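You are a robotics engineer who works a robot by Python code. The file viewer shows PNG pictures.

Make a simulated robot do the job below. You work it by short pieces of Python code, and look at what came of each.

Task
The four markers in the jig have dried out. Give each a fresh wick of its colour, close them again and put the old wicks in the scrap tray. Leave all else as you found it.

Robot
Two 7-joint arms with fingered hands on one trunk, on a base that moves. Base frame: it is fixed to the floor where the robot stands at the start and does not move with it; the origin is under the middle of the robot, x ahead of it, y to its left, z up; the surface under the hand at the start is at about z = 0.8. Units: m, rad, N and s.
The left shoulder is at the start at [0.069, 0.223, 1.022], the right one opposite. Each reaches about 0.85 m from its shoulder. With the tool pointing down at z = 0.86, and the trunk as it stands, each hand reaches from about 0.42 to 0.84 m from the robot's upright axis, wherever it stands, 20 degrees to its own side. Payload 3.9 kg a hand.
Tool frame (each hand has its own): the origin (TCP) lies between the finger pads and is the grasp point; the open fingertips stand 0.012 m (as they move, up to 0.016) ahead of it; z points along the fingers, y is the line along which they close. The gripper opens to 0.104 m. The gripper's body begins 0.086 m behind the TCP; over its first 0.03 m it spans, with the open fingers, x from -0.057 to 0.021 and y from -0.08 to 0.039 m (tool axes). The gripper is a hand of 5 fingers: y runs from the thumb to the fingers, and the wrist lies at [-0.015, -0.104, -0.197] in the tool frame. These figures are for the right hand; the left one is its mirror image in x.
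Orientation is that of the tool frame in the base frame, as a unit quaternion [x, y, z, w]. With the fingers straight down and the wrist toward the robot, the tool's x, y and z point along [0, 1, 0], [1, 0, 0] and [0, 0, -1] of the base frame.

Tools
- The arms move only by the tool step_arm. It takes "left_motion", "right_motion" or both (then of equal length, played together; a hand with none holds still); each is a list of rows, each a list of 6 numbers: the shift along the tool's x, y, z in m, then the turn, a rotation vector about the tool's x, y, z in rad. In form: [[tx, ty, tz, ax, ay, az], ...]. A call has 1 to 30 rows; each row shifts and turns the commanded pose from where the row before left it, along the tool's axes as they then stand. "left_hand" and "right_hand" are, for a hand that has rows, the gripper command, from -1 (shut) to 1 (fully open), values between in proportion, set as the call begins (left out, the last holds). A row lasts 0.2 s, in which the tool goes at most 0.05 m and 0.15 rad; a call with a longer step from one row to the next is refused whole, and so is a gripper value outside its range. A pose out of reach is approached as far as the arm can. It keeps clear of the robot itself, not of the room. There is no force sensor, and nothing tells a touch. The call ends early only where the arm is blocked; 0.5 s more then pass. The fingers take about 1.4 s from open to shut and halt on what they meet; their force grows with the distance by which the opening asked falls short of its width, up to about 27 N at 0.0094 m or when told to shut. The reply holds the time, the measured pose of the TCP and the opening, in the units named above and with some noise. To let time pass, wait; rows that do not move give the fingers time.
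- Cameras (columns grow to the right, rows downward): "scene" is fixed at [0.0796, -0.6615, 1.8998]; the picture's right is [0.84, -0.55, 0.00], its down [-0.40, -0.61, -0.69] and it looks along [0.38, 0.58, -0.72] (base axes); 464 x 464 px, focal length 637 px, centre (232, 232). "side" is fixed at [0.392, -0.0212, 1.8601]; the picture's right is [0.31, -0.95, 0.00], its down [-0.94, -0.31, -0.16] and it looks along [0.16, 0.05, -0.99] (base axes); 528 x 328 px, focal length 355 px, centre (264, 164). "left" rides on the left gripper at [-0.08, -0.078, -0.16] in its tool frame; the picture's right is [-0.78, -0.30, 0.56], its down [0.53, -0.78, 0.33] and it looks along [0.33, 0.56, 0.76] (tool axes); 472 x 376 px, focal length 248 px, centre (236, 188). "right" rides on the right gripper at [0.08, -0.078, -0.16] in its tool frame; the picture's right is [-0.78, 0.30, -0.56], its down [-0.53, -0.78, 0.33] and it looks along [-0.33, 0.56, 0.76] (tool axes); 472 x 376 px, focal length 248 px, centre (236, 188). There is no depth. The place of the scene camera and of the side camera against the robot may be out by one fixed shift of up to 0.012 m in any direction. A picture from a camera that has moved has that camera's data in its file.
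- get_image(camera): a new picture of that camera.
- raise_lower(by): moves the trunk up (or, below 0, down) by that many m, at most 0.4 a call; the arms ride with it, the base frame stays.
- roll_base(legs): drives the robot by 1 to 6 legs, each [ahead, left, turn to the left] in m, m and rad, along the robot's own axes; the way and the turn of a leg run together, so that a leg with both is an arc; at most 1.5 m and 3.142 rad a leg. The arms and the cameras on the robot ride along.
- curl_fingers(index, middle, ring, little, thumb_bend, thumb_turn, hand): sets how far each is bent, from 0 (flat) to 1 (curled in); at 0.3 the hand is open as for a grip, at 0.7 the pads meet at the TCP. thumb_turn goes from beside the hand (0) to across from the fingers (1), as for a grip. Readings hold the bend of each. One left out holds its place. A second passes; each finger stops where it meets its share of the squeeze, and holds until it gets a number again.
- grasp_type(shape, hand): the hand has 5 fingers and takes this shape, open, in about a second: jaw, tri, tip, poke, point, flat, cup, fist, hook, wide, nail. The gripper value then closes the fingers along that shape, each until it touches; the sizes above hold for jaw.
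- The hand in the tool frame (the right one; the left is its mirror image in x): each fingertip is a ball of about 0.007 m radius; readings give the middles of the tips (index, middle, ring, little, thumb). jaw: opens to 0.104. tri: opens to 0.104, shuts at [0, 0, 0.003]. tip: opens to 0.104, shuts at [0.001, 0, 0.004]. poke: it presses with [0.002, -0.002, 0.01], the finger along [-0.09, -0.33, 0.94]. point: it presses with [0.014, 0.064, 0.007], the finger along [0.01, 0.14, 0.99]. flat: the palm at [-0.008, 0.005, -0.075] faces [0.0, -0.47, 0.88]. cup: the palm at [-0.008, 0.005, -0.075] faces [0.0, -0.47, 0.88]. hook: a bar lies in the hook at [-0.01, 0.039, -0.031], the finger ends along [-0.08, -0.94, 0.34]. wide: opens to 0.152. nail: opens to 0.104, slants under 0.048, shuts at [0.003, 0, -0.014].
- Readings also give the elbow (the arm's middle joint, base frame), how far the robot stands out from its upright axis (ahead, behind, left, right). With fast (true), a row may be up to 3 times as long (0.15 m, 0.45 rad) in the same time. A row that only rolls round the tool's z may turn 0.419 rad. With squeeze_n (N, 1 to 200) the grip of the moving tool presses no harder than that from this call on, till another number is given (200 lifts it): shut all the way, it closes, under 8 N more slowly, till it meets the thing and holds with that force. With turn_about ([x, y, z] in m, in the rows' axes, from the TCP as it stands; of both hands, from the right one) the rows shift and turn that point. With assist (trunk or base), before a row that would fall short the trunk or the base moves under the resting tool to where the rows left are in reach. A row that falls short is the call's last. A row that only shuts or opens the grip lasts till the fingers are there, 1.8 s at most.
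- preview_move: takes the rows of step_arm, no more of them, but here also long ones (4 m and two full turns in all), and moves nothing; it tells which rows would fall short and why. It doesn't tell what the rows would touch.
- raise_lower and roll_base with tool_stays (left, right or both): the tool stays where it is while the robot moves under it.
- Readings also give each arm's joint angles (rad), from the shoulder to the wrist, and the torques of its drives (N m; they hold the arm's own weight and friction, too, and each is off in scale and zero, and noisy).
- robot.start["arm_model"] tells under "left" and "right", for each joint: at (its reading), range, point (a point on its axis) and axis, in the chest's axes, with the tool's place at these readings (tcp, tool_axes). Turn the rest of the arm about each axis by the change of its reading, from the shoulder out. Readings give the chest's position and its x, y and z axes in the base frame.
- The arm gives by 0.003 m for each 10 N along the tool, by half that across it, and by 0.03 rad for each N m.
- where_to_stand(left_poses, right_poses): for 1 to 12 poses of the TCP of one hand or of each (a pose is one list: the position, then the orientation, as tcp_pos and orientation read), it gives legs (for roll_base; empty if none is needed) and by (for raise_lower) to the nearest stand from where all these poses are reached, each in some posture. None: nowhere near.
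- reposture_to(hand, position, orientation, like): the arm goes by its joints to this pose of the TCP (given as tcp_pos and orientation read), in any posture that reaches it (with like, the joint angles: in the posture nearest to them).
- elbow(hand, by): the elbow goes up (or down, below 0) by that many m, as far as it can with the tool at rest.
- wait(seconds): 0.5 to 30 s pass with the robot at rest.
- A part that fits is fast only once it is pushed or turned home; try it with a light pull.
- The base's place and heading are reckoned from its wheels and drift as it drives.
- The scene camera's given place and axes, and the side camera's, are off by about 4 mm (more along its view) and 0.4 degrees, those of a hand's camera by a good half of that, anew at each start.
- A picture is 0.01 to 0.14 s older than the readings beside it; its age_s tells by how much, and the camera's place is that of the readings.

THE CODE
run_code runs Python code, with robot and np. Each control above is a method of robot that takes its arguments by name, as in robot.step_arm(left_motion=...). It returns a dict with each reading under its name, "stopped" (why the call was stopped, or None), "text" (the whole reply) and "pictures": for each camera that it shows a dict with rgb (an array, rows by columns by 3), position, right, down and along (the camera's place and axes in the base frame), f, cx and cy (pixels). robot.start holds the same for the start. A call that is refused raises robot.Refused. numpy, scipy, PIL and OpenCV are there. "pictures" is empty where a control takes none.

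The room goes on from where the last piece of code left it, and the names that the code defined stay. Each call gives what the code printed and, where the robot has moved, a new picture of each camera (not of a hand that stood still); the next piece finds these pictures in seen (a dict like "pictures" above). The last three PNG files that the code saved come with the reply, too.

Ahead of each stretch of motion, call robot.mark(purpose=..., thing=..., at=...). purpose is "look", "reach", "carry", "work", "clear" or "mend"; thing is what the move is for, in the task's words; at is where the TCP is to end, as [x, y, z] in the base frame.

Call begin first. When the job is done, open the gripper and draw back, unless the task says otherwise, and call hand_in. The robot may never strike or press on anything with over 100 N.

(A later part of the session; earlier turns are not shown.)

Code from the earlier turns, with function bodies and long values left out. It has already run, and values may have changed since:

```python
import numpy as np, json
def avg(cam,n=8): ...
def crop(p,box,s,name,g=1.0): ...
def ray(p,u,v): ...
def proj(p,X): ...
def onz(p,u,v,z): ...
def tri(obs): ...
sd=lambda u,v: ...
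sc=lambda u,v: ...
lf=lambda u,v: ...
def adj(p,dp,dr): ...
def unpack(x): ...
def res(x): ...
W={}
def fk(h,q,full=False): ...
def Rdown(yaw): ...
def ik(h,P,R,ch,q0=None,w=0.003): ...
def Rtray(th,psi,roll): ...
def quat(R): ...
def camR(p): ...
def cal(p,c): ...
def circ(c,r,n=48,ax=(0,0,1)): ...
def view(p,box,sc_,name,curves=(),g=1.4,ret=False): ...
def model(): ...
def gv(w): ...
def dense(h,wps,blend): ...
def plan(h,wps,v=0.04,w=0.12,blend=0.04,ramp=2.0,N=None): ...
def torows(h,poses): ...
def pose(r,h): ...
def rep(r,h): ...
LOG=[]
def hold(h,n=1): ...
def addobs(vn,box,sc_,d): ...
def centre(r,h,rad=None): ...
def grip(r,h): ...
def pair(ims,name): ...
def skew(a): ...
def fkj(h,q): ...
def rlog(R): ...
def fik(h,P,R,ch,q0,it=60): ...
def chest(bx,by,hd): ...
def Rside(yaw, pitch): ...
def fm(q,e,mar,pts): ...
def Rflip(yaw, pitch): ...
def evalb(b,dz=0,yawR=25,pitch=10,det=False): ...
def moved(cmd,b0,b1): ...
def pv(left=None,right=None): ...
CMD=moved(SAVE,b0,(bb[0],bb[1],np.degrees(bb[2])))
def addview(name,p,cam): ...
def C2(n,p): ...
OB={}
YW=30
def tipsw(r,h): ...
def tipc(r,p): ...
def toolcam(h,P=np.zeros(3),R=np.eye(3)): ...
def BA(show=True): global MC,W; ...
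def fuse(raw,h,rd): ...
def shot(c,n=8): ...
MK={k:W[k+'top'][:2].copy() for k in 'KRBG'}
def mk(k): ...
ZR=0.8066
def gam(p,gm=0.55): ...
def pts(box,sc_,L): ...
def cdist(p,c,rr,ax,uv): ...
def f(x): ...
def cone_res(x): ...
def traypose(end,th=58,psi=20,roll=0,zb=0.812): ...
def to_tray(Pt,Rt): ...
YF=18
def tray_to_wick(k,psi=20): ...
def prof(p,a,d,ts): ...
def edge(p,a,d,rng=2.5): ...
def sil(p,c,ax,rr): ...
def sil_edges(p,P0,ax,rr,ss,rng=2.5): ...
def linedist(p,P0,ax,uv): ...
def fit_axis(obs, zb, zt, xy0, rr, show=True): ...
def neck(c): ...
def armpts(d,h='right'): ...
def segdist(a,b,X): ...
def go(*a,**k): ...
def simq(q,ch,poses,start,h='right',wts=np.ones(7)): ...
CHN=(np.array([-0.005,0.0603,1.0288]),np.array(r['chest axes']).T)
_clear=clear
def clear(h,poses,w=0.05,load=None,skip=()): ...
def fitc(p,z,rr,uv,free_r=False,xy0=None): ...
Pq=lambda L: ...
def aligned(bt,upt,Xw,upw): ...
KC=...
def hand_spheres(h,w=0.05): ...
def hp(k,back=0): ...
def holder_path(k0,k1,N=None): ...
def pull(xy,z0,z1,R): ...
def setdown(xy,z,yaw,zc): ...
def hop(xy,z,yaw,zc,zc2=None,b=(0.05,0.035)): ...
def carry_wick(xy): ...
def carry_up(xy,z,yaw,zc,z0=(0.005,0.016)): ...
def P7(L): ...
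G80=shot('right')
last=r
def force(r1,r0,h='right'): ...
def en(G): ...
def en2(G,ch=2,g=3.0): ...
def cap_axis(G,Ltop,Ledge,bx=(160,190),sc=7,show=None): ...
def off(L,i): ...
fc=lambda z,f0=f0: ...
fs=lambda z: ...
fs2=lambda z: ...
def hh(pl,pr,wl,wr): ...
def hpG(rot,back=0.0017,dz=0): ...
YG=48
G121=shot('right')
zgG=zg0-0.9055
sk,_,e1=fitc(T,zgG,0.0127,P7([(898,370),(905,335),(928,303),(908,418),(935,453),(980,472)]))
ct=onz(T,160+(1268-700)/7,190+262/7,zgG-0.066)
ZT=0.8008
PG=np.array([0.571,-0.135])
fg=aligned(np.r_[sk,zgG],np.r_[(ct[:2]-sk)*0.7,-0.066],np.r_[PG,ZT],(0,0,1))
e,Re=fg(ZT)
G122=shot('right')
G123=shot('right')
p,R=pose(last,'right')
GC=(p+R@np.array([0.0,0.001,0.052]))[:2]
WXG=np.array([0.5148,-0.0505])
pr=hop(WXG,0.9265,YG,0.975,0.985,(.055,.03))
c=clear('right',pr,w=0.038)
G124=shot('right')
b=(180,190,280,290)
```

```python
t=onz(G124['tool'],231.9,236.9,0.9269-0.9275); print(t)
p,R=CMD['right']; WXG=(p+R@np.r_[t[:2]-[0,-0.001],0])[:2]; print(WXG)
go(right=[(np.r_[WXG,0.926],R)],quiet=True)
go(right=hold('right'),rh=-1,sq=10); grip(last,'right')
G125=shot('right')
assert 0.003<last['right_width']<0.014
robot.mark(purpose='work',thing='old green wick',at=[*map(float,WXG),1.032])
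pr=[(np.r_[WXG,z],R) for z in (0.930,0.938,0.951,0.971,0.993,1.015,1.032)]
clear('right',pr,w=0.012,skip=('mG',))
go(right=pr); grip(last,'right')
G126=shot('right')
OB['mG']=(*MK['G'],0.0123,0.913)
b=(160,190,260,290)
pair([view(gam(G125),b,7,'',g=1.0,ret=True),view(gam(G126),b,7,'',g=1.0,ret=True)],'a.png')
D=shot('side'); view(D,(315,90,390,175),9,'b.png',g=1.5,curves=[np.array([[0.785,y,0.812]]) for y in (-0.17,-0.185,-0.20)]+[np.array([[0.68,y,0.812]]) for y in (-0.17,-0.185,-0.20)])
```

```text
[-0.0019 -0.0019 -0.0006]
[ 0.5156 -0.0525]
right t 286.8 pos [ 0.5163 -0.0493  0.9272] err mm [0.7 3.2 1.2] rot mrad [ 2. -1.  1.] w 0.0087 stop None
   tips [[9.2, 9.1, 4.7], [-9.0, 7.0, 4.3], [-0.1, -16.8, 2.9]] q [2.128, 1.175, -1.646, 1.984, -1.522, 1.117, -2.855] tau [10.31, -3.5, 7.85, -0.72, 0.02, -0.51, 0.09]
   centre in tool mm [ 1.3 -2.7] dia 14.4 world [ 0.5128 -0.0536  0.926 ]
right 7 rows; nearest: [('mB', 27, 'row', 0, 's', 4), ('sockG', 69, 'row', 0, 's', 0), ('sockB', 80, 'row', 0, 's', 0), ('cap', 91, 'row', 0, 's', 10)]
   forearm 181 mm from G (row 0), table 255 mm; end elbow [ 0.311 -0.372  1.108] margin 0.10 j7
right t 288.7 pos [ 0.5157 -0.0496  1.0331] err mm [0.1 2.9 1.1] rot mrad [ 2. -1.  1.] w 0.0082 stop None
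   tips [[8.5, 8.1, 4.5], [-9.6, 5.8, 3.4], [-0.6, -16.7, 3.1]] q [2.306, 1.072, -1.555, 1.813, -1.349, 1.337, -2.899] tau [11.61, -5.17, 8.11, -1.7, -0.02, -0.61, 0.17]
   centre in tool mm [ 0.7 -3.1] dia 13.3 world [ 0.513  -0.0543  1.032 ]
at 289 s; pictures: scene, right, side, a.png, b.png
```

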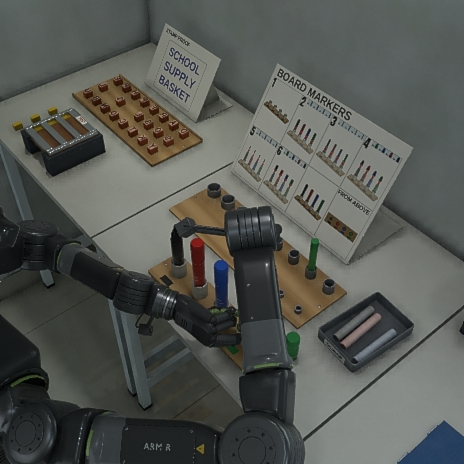

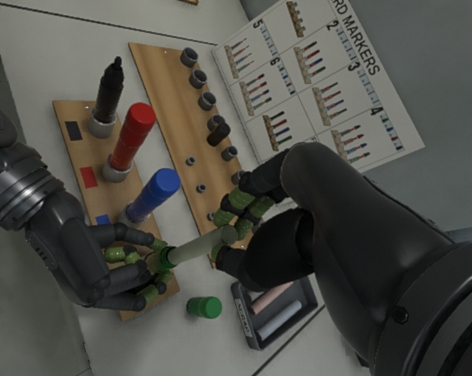

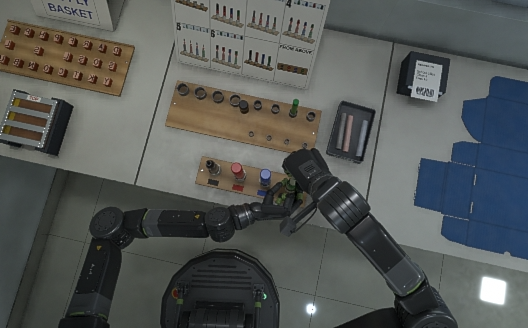

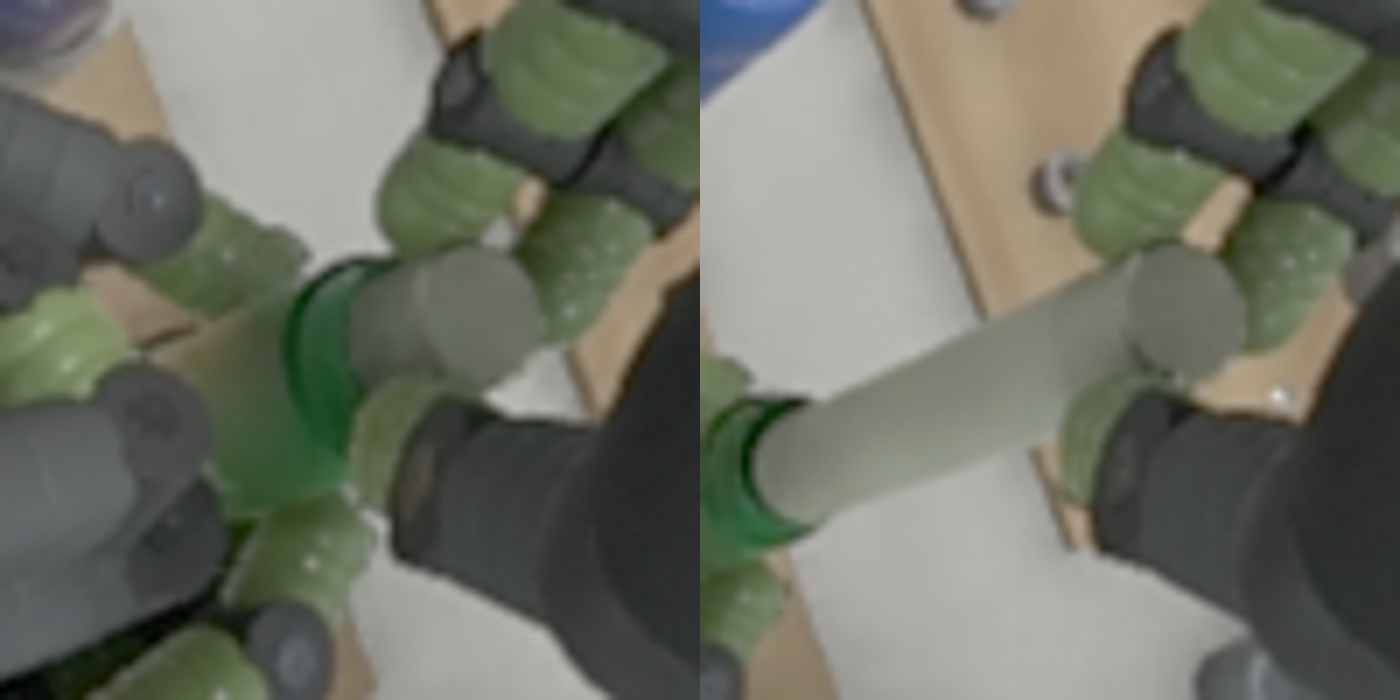

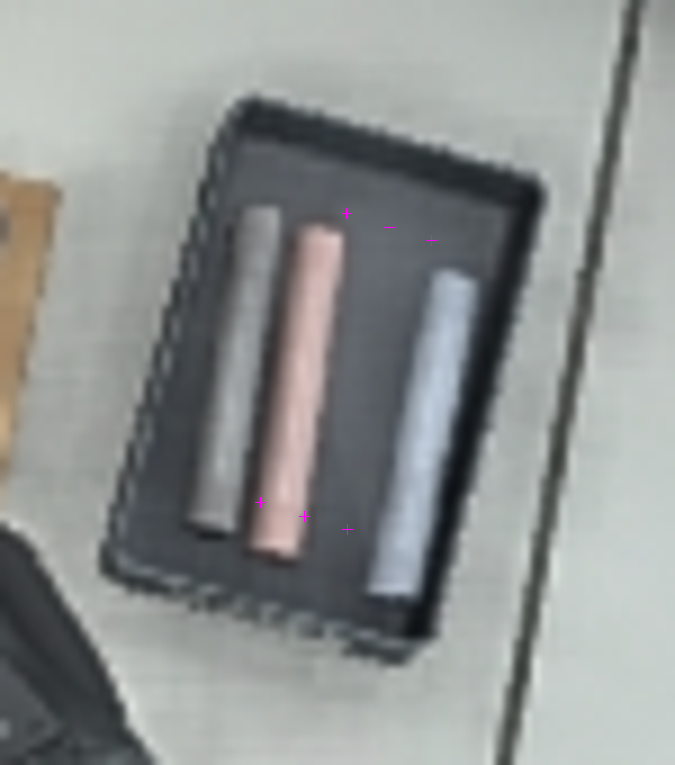

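```python
Pt,Rt=traypose((0.785,-0.185),th=56,psi=16)
p=CMD['right'][0]
pr=plan('right',[(p+[0,0,0.014],None),((0.585,-0.095,1.045),Rtray(10,30,6)),((0.645,-0.165,1.005),Rtray(42,19,0)),(Pt+[-0.005,-0.003,0.045],Rt)],blend=[0.007,0.05,0.04],w=0.13)
sv=CMD['right']; CMD['right']=list(pr[-1]); pr2=plan('right',[(Pt+[0,0,0.001],Rt)],v=0.02,ramp=1.5); CMD['right']=sv
c=clear('right',pr+pr2,w=0.012,load=(.11,.008),skip=('sockG',))
go(right=pr+pr2,prev=True)
assert c>0.012
robot.mark(purpose='carry',thing='old green wick',at=[float(x) for x in Pt])
go(right=pr+pr2)
G127=shot('right'); D=shot('side')
pair([view(D,(315,90,390,175),8,'a.png',g=1.5,ret=True),view(gam(G127),(100,180,280,350),4,'',g=1.0,ret=True)],'a.png')
```

```text
right 17 rows; nearest: [('table', 7, 'row', 16, 's', 91), ('mG', 9, 'row', 0, 's', 91), ('trB7', 15, 'row', 16, 's', 91), ('trB6', 15, 'row', 16, 's', 91)]
   forearm 162 mm from G (row 16), table 74 mm; end elbow [ 0.235 -0.438  0.994] margin 0.00 j5
17 rows: every row is in reach
right fingertips at the last pose, as now bent (base frame): [[0.701, -0.198, 0.879], [0.705, -0.215, 0.878], [0.648, -0.248, 0.907], [0.647, -0.261, 0.91], [0.69, -0.21, 0.86]]
right t 294.2 pos [ 0.6967 -0.2078  0.8761] err mm [-0.6  2.3  1.6] rot mrad [ 2. -2.  4.] w 0.0065 stop None
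   tips [[8.5, 8.1, 4.5], [-9.6, 5.8, 3.4], [-0.6, -16.7, 3.1]] q [0.365, 0.929, 0.017, 1.752, -2.728, 0.257, -2.621] tau [8.31, 10.33, 7.28, 3.52, -0.11, -1.0, -0.03]
at 294 s; pictures: scene, right, side, a.png
```

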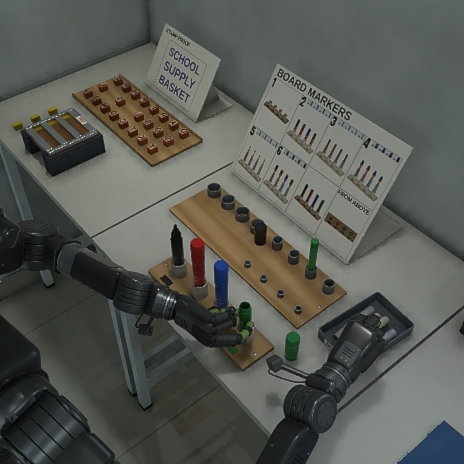

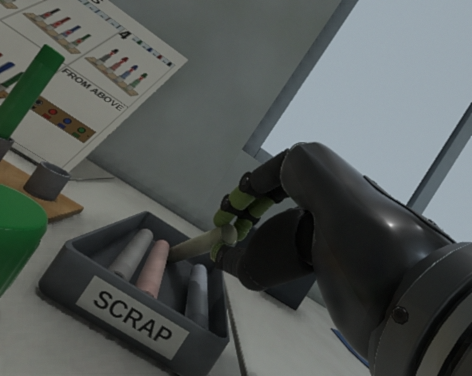

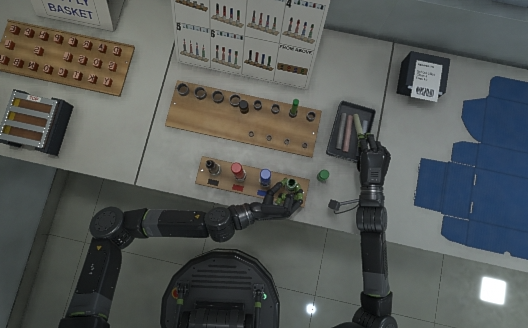

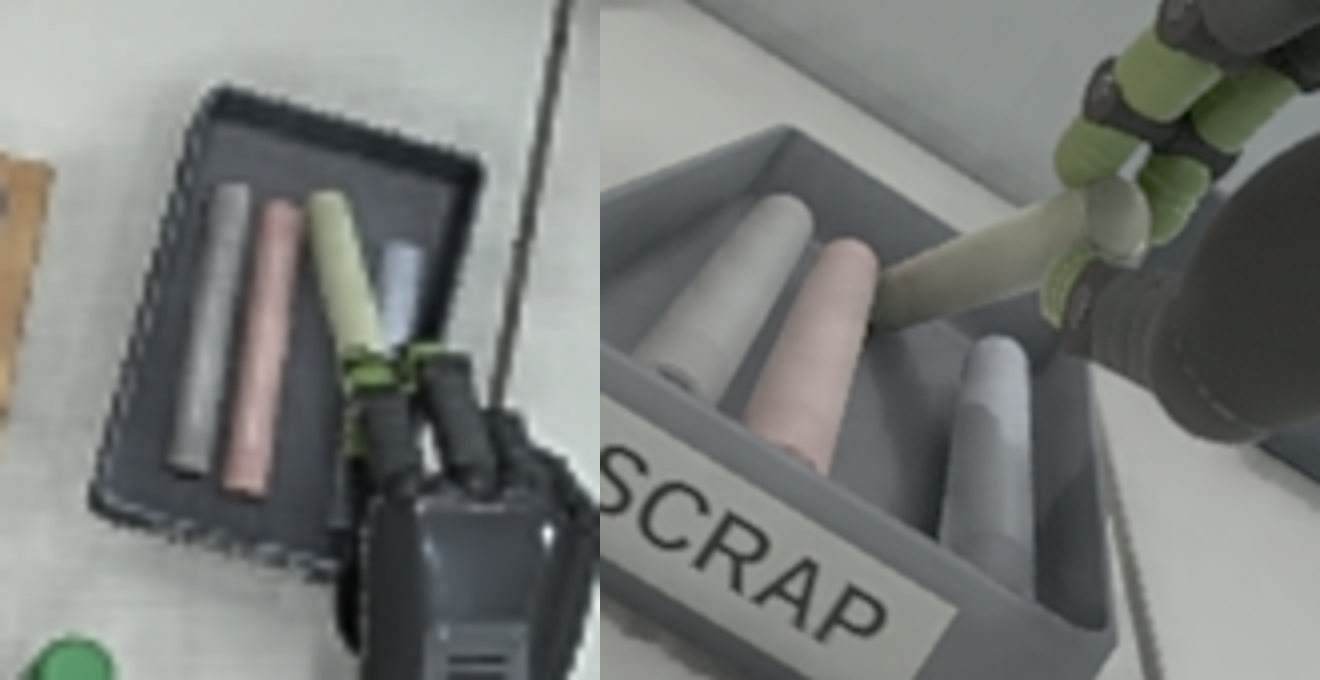

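```python
p,R=CMD['right']; d=np.array([np.cos(np.radians(16)),np.sin(np.radians(16)),0])
a=[(p+[0,0.003,0],R),(p+[0,0.005,0],R)]+[(p+[0,0.005,0]+(-0.028*d+[0,0,0.005])*f,R) for f in (1/3,2/3,1)]
_clear('right',a,0.038,None,())
robot.mark(purpose='clear',thing='old green wick',at=[float(x) for x in a[-1][0]])
go(right=a,rh=gv(0.038))
G128=shot('right'); D128=shot('side'); S128=shot('scene')
cv=[circ([*GC,ZT+0.066],0.012),circ([*KC,0.860],0.012),circ([*MK['G'],0.913],0.0105),circ([*MK['R'],0.971],0.012),circ([*MK['B'],0.971],0.012),circ([*W['wG'][:2],0.919],0.008)]
view(S128,(160,200,360,370),5,'a.png',g=1.4,curves=cv)
view(D128,(190,80,390,210),6,'b.png',g=1.4,curves=cv)
w=W['wG'][:2]+np.array([0.002,-0.0024])
b=plan('right',[((0.668,-0.168,0.97),Rtray(35,18,0)),((*w,0.992),Rdown(YF)),((*w,0.94),None)],blend=[0.05,0.027],w=0.13)
clear('right',b+[(np.r_[w,0.916],Rdown(YF))],w=0.038)
```

```text
right 5 rows; nearest: [('trR2', 13, 'row', 0, 's', 24), ('trR1', 14, 'row', 0, 's', 24), ('trR3', 14, 'row', 0, 's', 23), ('trF10', 15, 'row', 3, 's', 24)]
right t 295.7 pos [ 0.6705 -0.2122  0.8808] err mm [0.1 0.7 1.3] rot mrad [ 2. -2.  4.] w 0.0368 stop None
   tips [[7.7, 26.6, 4.0], [-8.5, 27.5, 3.6], [0.3, -27.6, 2.3]] q [0.244, 0.93, 0.124, 1.852, -2.737, 0.286, -2.602] tau [7.12, 11.12, 7.85, 4.24, 0.04, -1.09, 0.12]
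right 12 rows; nearest: [('wG', 10, 'row', 11, 's', 20), ('trF10', 22, 'row', 0, 's', 23), ('trF11', 23, 'row', 0, 's', 23), ('trR0', 23, 'row', 0, 's', 23)]
   forearm 82 mm from G (row 11), table 63 mm; end elbow [ 0.413 -0.19   0.978] margin 0.12 j7
at 296 s; pictures: scene, right, side, a.png, b.png
```

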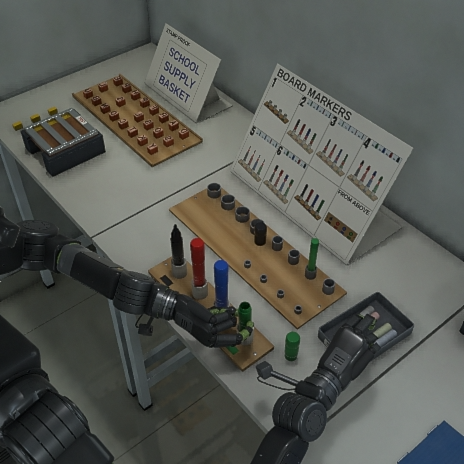

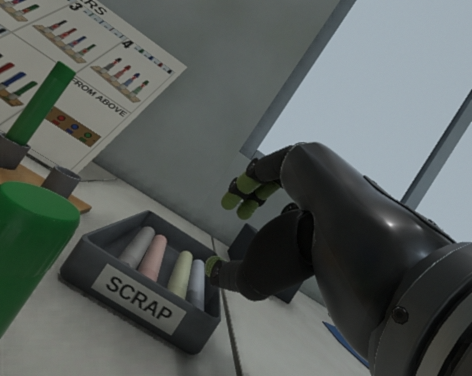

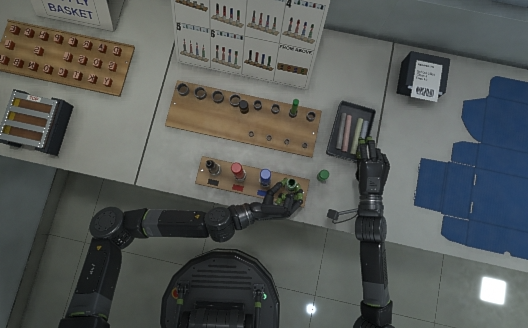

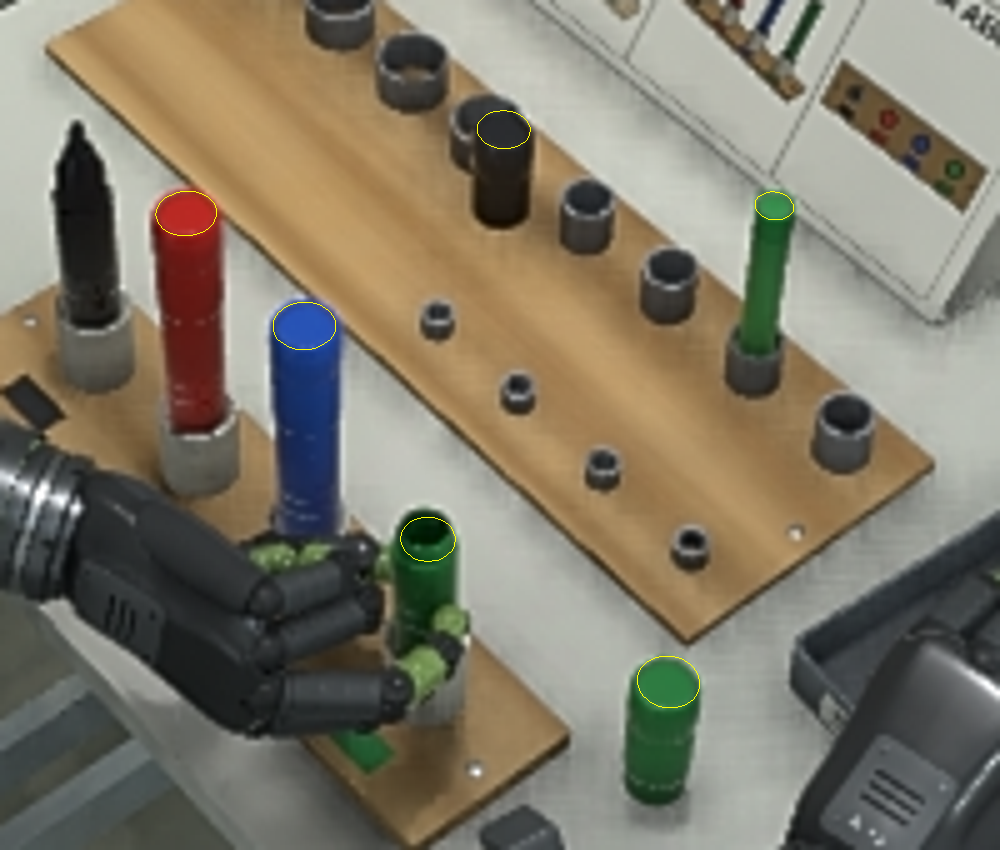

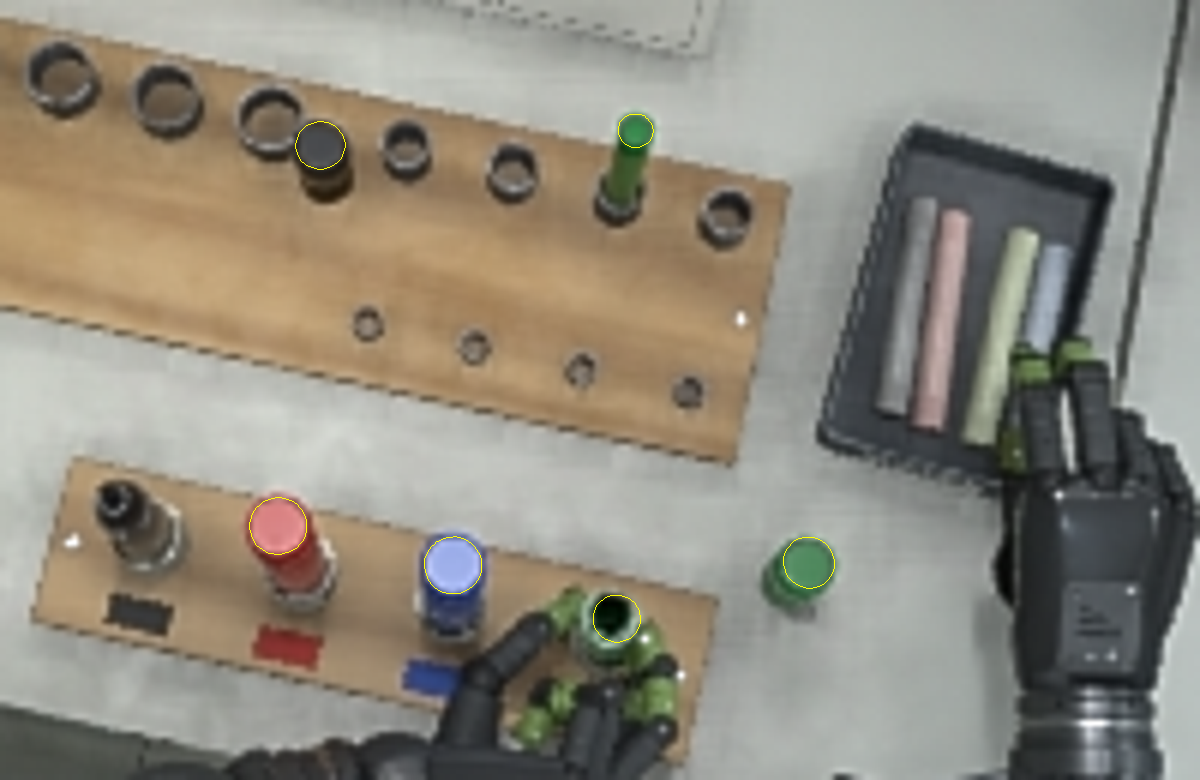

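```python
robot.mark(purpose='reach',thing='fresh green wick',at=[*map(float,w),0.916])
go(right=b)
G129=shot('right')
view(gam(G129),(170,200,270,300),7,'a.png',g=1.0,curves=[circ([*W['wG'][:2],0.919],0.008)])
```

```text
right t 298.5 pos [0.7288 0.0048 0.9407] err mm [-1.4  1.4  0.7] rot mrad [ 3. -2. -5.] w 0.0368 stop None
   tips [[7.7, 26.6, 4.0], [-8.5, 27.5, 3.6], [0.0, -27.0, 3.7]] q [1.641, 0.459, -0.777, 1.07, -2.32, 1.501, -2.826] tau [18.81, 0.12, 6.08, 3.26, -0.09, -0.64, 0.12]
at 298 s; pictures: scene, right, side, a.png
```

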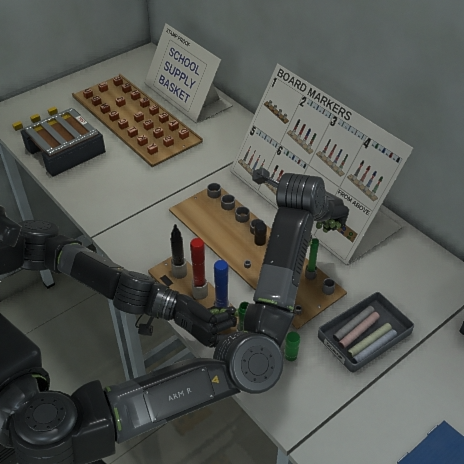

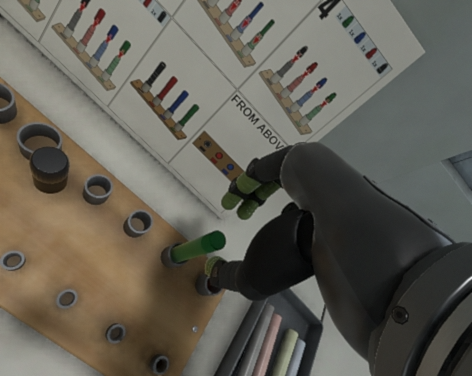

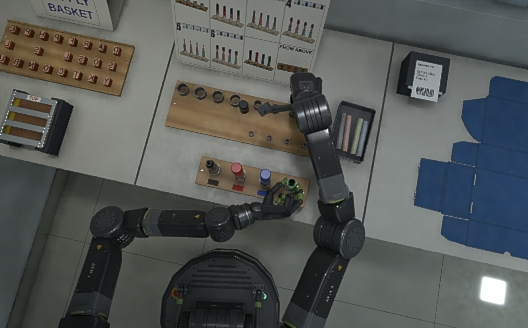

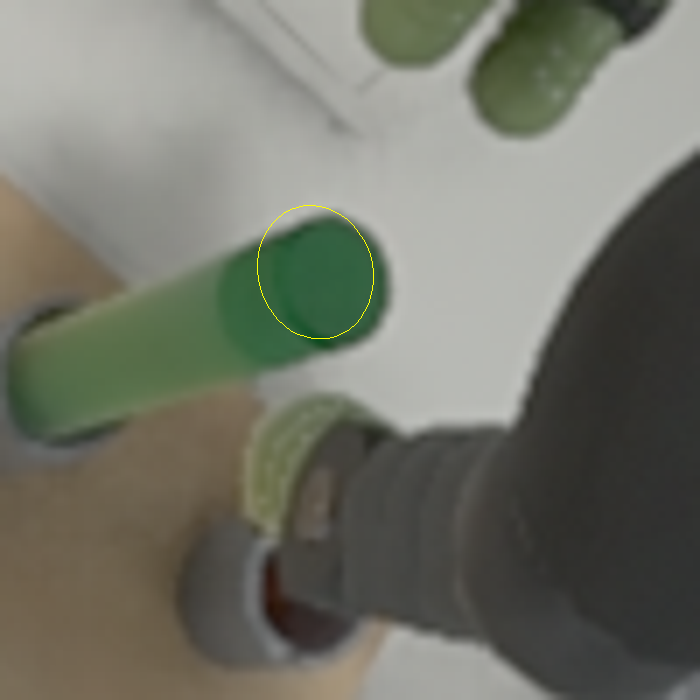

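```python
t=onz(G129['tool'],217.3,240.0,0.9407-0.919); print(t)
p,R=CMD['right']
FW=(p+R@np.r_[t[:2]-[0,-0.001],0])[:2]; print(FW,FW-W['wG'][:2])
prd=[(np.r_[FW,z],R) for z in (0.932,0.921,0.9165)]
def carry_wick2(xy,yaw,zc=1.048):
    p,R=CMD['right']
    up=[(np.r_[p[:2],z],R) for z in (0.922,0.934,0.952)]
    sv=CMD['right']; CMD['right']=list(up[-1]); mid=0.5*(p[:2]+np.array(xy))
    b=plan('right',[((*p[:2],1.01),R),((*mid,zc),Rdown(0.5*(YF+yaw)-4)),((*xy,zc),Rdown(yaw)),((*xy,1.032),None)],blend=[0.03,0.05,0.012],ramp=1.5)
    CMD['right']=sv
    return up+b
sv=CMD['right']; CMD['right']=list(prd[-1]); pc=carry_wick2(WXG,YG); CMD['right']=sv
chain=prd+pc+[(np.r_[WXG,z],Rdown(YG)) for z in (1.0,0.96,0.927,0.97)]+[(np.r_[GC,z],Rdown(YW)) for z in (0.95,0.9,0.85,0.813)]
S=simq(last['right_joint angles'],CHN,chain,CMD['right'])
print([round(q[6],2) for q,P in S]); print([P[3].round(2).tolist() for q,P in S[-8:]])
clear('right',chain,w=0.03,skip=('wG','mG','cap'))
```

```text
[-0.0011 -0.0007  0.0217]
[0.7309 0.0024] [ 0.0027 -0.0034]
[np.float64(-2.84), np.float64(-2.83), np.float64(-2.83), np.float64(-2.83), np.float64(-2.84), np.float64(-2.85), np.float64(-2.86), np.float64(-2.88), np.float64(-2.88), np.float64(-2.86), np.float64(-2.84), np.float64(-2.86), np.float64(-2.88), np.float64(-2.89), np.float64(-2.89), np.float64(-2.89), np.float64(-2.9), np.float64(-2.92), np.float64(-2.9), np.float64(-2.87), np.float64(-2.87), np.float64(-2.87), np.float64(-2.88)]
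[[0.37, -0.3, 0.97], [0.36, -0.32, 0.94], [0.35, -0.33, 0.92], [0.36, -0.31, 0.95], [0.33, -0.35, 0.94], [0.31, -0.37, 0.92], [0.29, -0.38, 0.91], [0.28, -0.38, 0.89]]
right 23 rows; nearest: [('table', 2, 'row', 22, 's', 0), ('trL0', 21, 'row', 22, 's', 13), ('trF0', 23, 'row', 22, 's', 13), ('trF1', 25, 'row', 22, 's', 13)]
   forearm 88 mm from G (row 2), table 110 mm; end elbow [ 0.281 -0.381  0.895] margin 0.06 j6
at 298 s; pictures: none, as the robot has not moved
```

```python
r=robot.elbow(hand='right',by=0.085); last=r; print(r['stopped'],r['right_elbow']); rep(r,'right')
assert not r['stopped']
G130=shot('right')
def blob(G,box,fn):
    a=np.asarray(G['rgb']).astype(float)[box[1]:box[3],box[0]:box[2]]; return fn(a)
import cv2
a0=np.asarray(G129['rgb']).astype('float32')[228:254,202:230]; a1=np.asarray(G130['rgb']).astype('float32')[220:262,194:238]
m=cv2.matchTemplate(cv2.resize(a1,None,fx=5,fy=5,interpolation=cv2.INTER_CUBIC),cv2.resize(a0,None,fx=5,fy=5,interpolation=cv2.INTER_CUBIC),cv2.TM_SQDIFF); j,i=np.unravel_index(m.argmin(),m.shape); du,dv=i/5-8,j/5-8; print(du,dv)
t=onz(G130['tool'],217.3+du,240.0+dv,last['right_tcp_pos'][2]-0.919); p,R=CMD['right']
FW=(p+R@np.r_[t[:2]-[0,-0.001],0])[:2]; print(t,FW)
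assert np.abs(t[:2]).max()<0.005
go(right=[(np.r_[FW,z],R) for z in (0.932,0.921,0.9165)],quiet=True)
go(right=hold('right'),rh=-1,sq=9); grip(last,'right'); zbG=last['right_tcp_pos'][2]-ZR
G131=shot('right')
view(gam(G131),(160,190,260,290),7,'a.png',g=1.0)
```

```text
None [0.3983, -0.2288, 1.075]
right t 300.2 pos [0.7281 0.0053 0.9415] err mm [-2.1  1.9  1.5] rot mrad [ 5. -4. -5.] w 0.0368 stop None
   tips [[7.7, 26.6, 4.0], [-8.5, 27.5, 3.6], [0.0, -27.0, 3.7]] q [1.976, 0.588, -1.529, 1.063, -1.787, 1.194, -2.665] tau [17.31, -1.27, 7.26, -0.05, -0.25, -0.59, 0.05]
-0.5999999999999996 0.5999999999999996
[-0.0012 -0.0011  0.0225] [0.7305 0.0023]
right t 302.8 pos [0.7293 0.0036 0.9196] err mm [-1.2  1.3  3.1] rot mrad [ 3. -2. -3.] w 0.0097 stop None
   tips [[9.1, 8.9, 4.1], [-7.8, 9.8, 4.0], [0.6, -14.1, 2.6]] q [1.937, 0.606, -1.536, 1.094, -1.81, 1.157, -2.644] tau [18.1, -1.08, 7.71, -0.38, -0.27, -0.59, 0.14]
   centre in tool mm [ 0.1 -0.8] dia 12.5 world [0.7297 0.0021 0.9165]
at 303 s; pictures: scene, right, side, a.png
```

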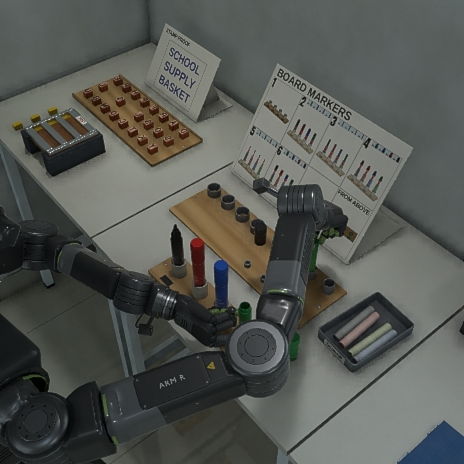

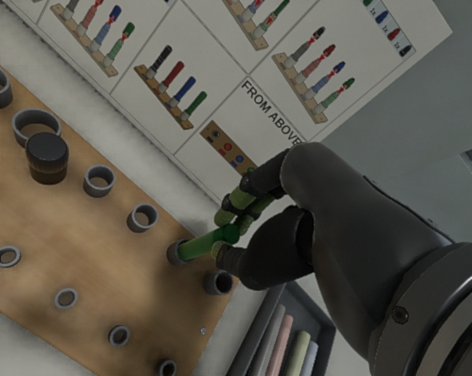

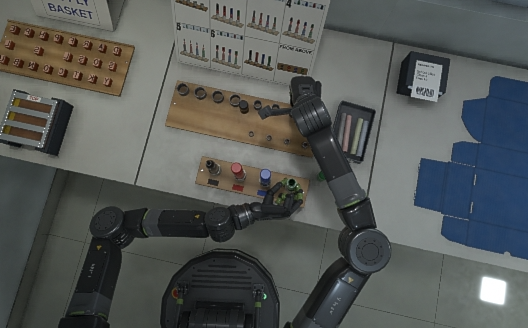

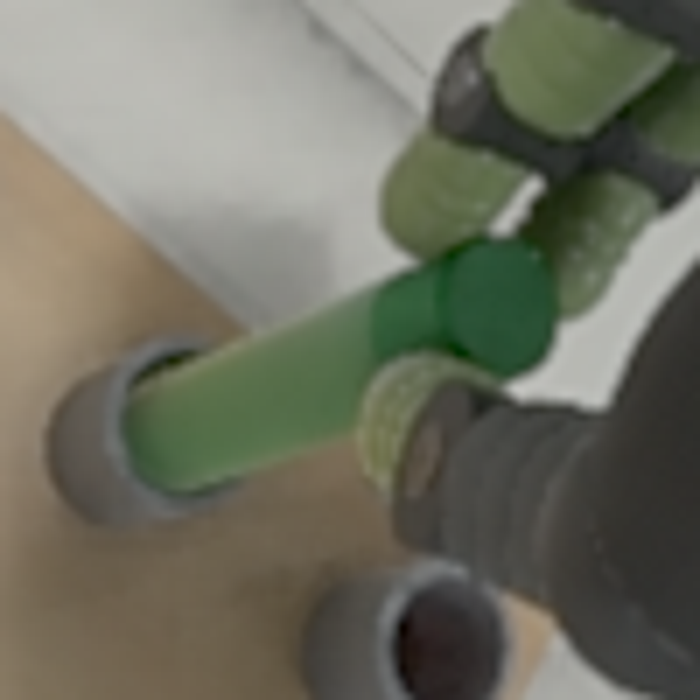

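```python
OB.pop('wG'); OB['sockwG']=(*W['wG'][:2],0.012,0.837)
XG=np.array([0.5148,-0.0535])
pc=carry_wick2(XG,YG)
c=clear('right',pc,w=0.012,load=(.113,.008),skip=('sockwG',))
assert c>0.012
robot.mark(purpose='carry',thing='fresh green wick',at=[*map(float,XG),0.928])
go(right=pc); grip(last,'right')
G132=shot('right',12); S132=shot('scene')
b=(148,225,208,285)
pair([view(gam(G126),b,10,'',g=1.0,ret=True),view(gam(G132),b,10,'',g=1.0,ret=True)],'a.png')
view(gam(S132),(225,280,265,330),14,'b.png',g=1.0)
```

```text
right 12 rows; nearest: [('mG', 2, 'row', 11, 's', 91), ('table', 2, 'row', 0, 's', 91), ('sockwR', 31, 'row', 0, 's', 89), ('sockwK', 39, 'row', 0, 's', 89)]
   forearm 150 mm from B (row 0), table 222 mm; end elbow [ 0.322 -0.367  1.088] margin 0.11 j7
right t 305.9 pos [ 0.5131 -0.0516  1.0322] err mm [-1.7  1.9  0.2] rot mrad [ 2. -1.  1.] w 0.0084 stop None
   tips [[8.7, 8.3, 4.5], [-9.0, 9.7, 4.2], [0.2, -13.2, 3.0]] q [2.155, 1.072, -1.358, 1.819, -1.407, 1.414, -2.885] tau [10.13, -3.44, 7.58, -1.47, -0.05, -0.65, 0.07]
   centre in tool mm [-0.9 -0.3] dia 11.8 world [ 0.5152 -0.0543  1.032 ]
at 306 s; pictures: scene, right, side, a.png, b.png
```

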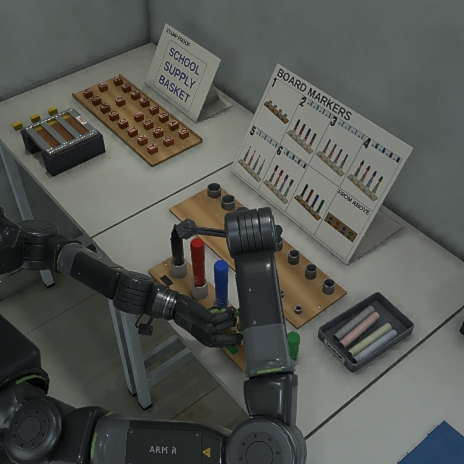

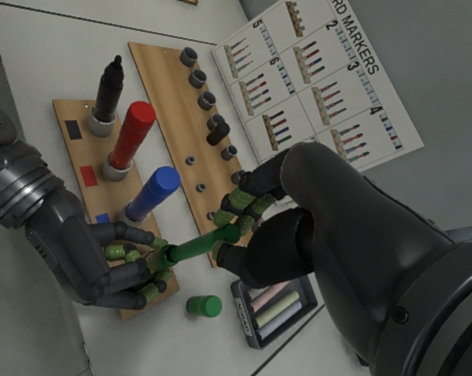

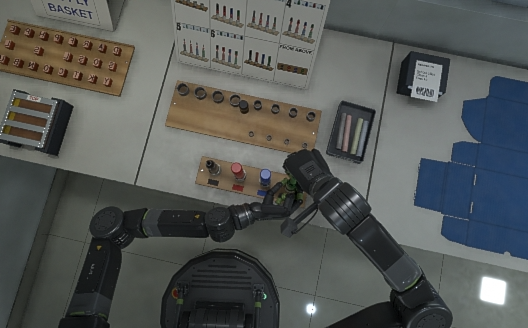

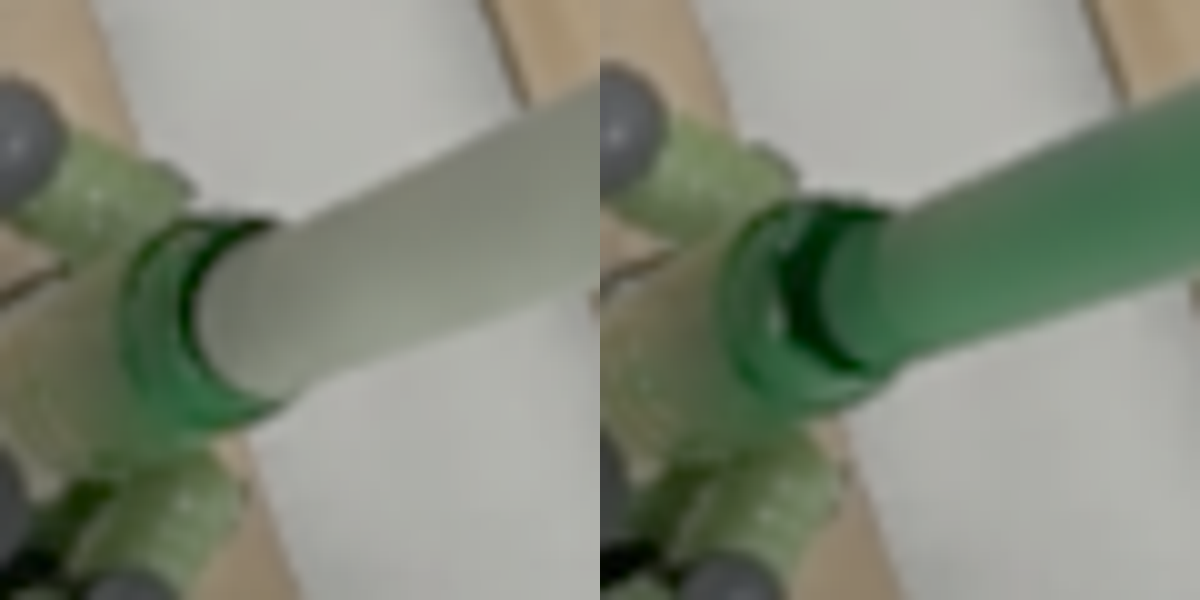

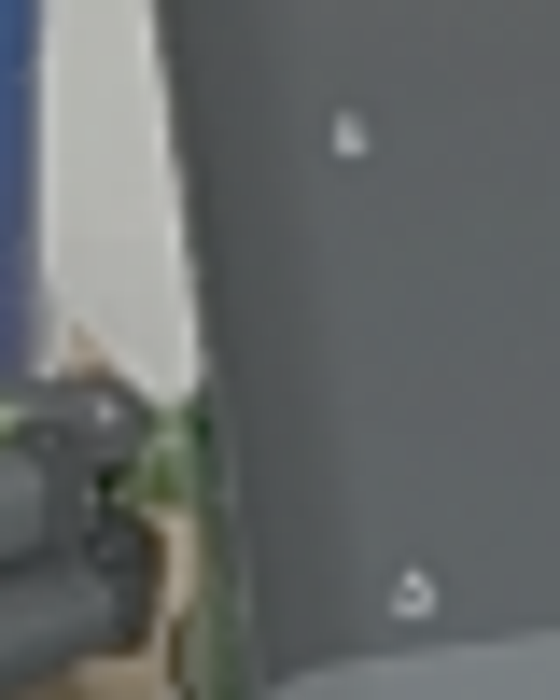

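```python
b=(160,237,195,272); T=G132['tool']
q=dict(T); a=np.asarray(T['rgb']).astype(float); q['rgb']=np.dstack([a[...,1]*2.4]*3)
zb_=0.112; zo=1.0322-0.914
wb,_,e1=fitc(T,zb_,0.0078,pts((148,225),10,[(221,290),(228,255),(245,228),(270,215),(230,328),(255,358),(290,368)]))
bo,_,e2=fitc(T,zo,0.009,pts((148,225),10,[(181,290),(188,255),(208,222),(240,205),(280,207),(190,325),(215,358),(255,375)]))
print(wb,e1,bo,e2)
cv=[circ([*wb,zb_],0.0078),circ([*bo,zo],0.009)]
pair([view(q,b,20,'',g=1.0,ret=True),view(q,b,20,'',g=1.0,ret=True,curves=cv)],'a.png')
p,R=CMD['right']; wbw=p+R@np.r_[wb,zb_]; bow=p+R@np.r_[bo,zo]; print(wbw,bow,bow-wbw)
```

```text
[-0.0006 -0.0009] 0.6604613404498563 [ 0.0008 -0.0003] 0.6594474621391035
[ 0.5146 -0.0546  0.92  ] [ 0.514  -0.0532  0.9138] [-0.0006  0.0014 -0.0062]
at 306 s; pictures: a.png
```

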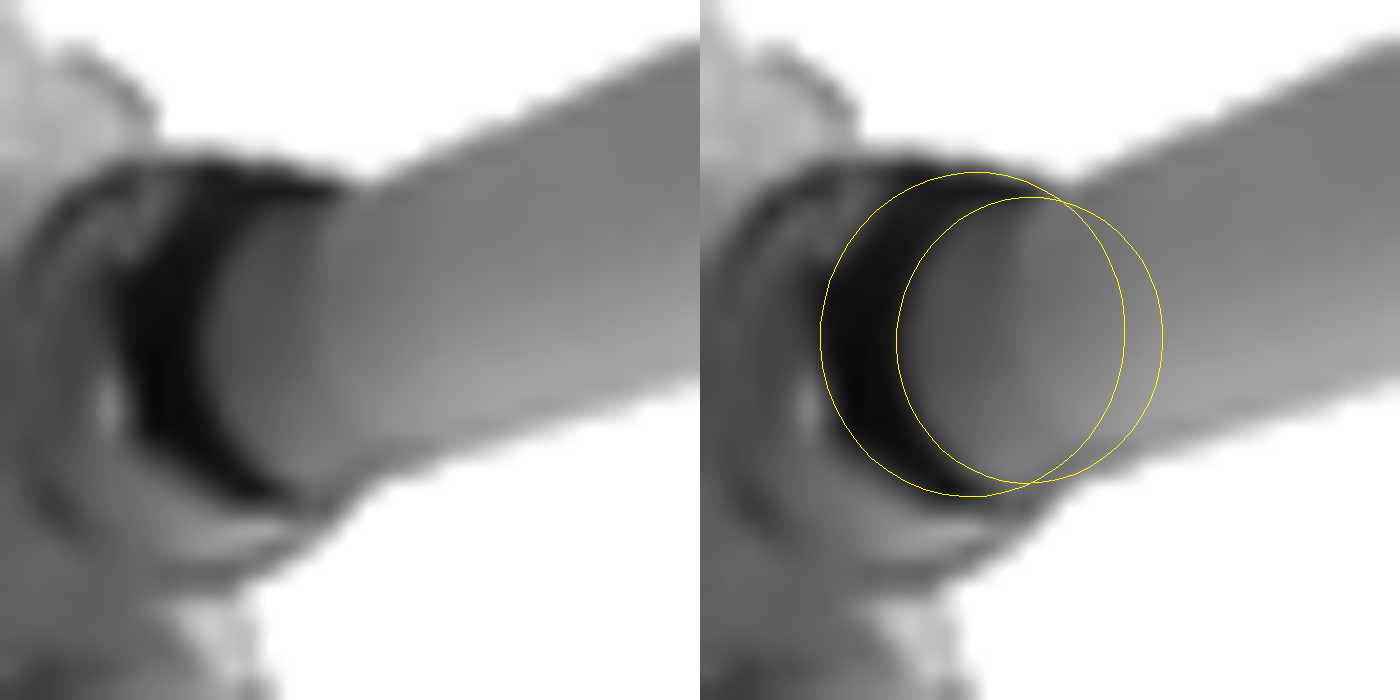

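```python
IX=XG+np.array([-0.0006,0.0012]); R=Rdown(YG); r0=last
go(right=[(np.r_[IX,1.0295],R),(np.r_[IX,1.024],R),(np.r_[IX,1.017],R)]); print(force(last,r0))
G133=shot('right')
b=(148,225,208,285)
pair([view(gam(G132),b,10,'',g=1.0,ret=True),view(gam(G133),b,10,'',g=1.0,ret=True)],'a.png')
```

```text
right t 306.8 pos [ 0.5125 -0.0508  1.0172] err mm [-1.7  1.5  0.2] rot mrad [ 2. -1.  1.] w 0.0084 stop None
   tips [[8.7, 8.3, 4.5], [-9.0, 9.7, 4.2], [0.2, -13.2, 3.0]] q [2.128, 1.087, -1.363, 1.854, -1.426, 1.384, -2.873] tau [10.69, -2.8, 7.63, -1.65, -0.17, -0.73, 0.07]
[ 0.3691 -0.4752  1.0104]
at 307 s; pictures: scene, right, side, a.png
```

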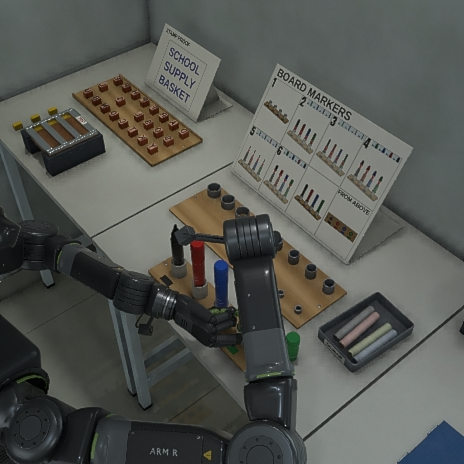

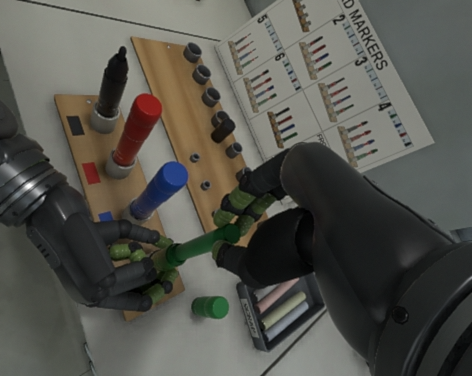

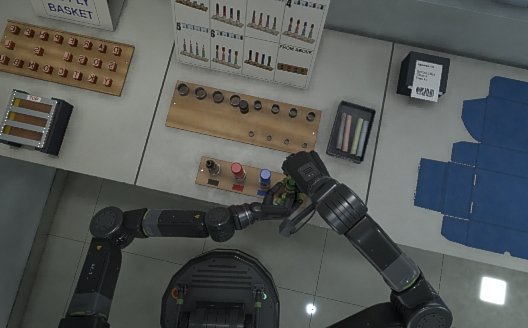

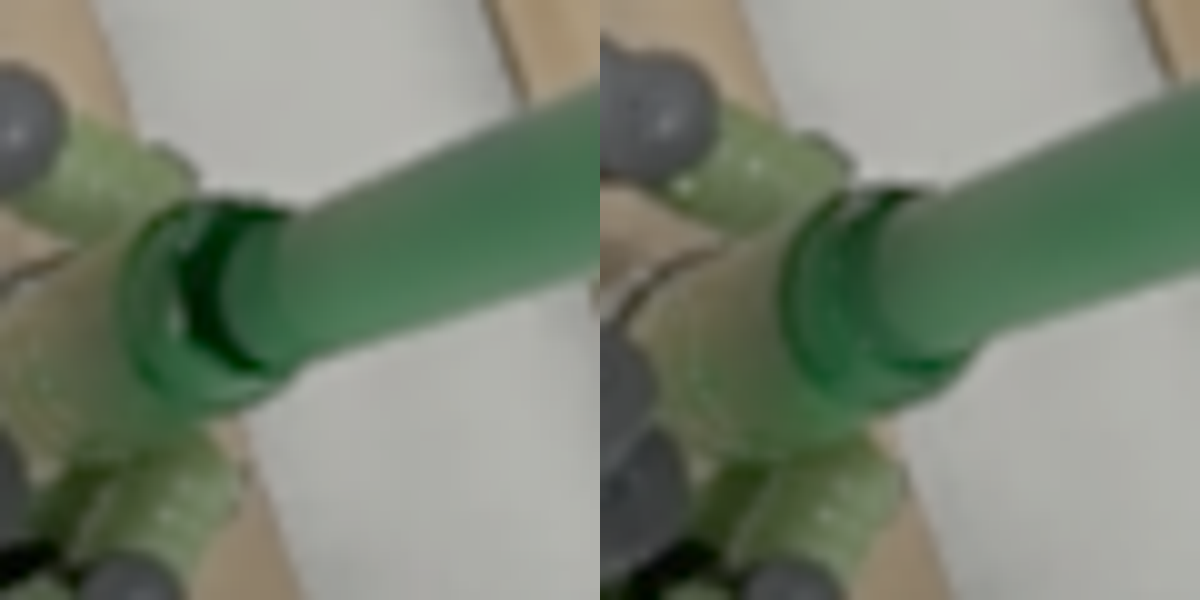

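```python
EX=np.array([0.5143,-0.0520])
pr=[(np.r_[IX+(EX-IX)*min(1,(1.017-z)/0.07),z],R) for z in (1.007,0.991,0.971,0.953,0.940,0.932,0.928,0.926)]
c=clear('right',pr,w=0.012,skip=('mG','sockG')); assert c>0.012
go(right=pr); Fz=force(last,r0); print(Fz)
G134=shot('right')
assert Fz[2]>-12
robot.mark(purpose='clear',thing='fresh green wick',at=[*map(float,EX),0.926])
go(right=hold('right'),rh=gv(0.039))
OB['mG']=(*MK['G'],0.0123,0.927)
G135=shot('right')
b=(190,205,260,275)
pair([view(gam(G),b,7,'',g=1.0,ret=True) for G in (G124,G134,G135)],'a.png')
```

```text
right 8 rows; nearest: [('mB', 26, 'row', 7, 's', 6), ('sockB', 78, 'row', 7, 's', 0), ('cap', 90, 'row', 7, 's', 10), ('mR', 98, 'row', 5, 's', 4)]
   forearm 182 mm from B (row 7), table 240 mm; end elbow [ 0.307 -0.39   1.052] margin 0.13 j7
right t 308.7 pos [ 0.5124 -0.0508  0.9292] err mm [-1.9  1.2  3.2] rot mrad [ 5. -4.  1.] w 0.0092 stop None
   tips [[8.7, 8.3, 4.5], [-9.1, 10.0, 2.6], [0.2, -13.2, 3.0]] q [1.944, 1.176, -1.415, 1.993, -1.567, 1.196, -2.847] tau [8.8, -1.49, 6.49, -0.7, -0.19, -0.33, 0.14]
[ 0.0581 -0.9763 -2.2867]
right t 310.4 pos [ 0.5128 -0.0501  0.9267] err mm [-1.5  1.9  0.7] rot mrad [4. 0. 1.] w 0.0393 stop None
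   tips [[8.6, 25.5, 4.8], [-7.8, 25.6, 3.9], [0.2, -29.1, 2.8]] q [1.943, 1.176, -1.417, 1.995, -1.569, 1.196, -2.847] tau [10.67, -1.99, 8.0, -0.41, -0.1, -0.64, 0.11]
at 310 s; pictures: scene, right, side, a.png
```

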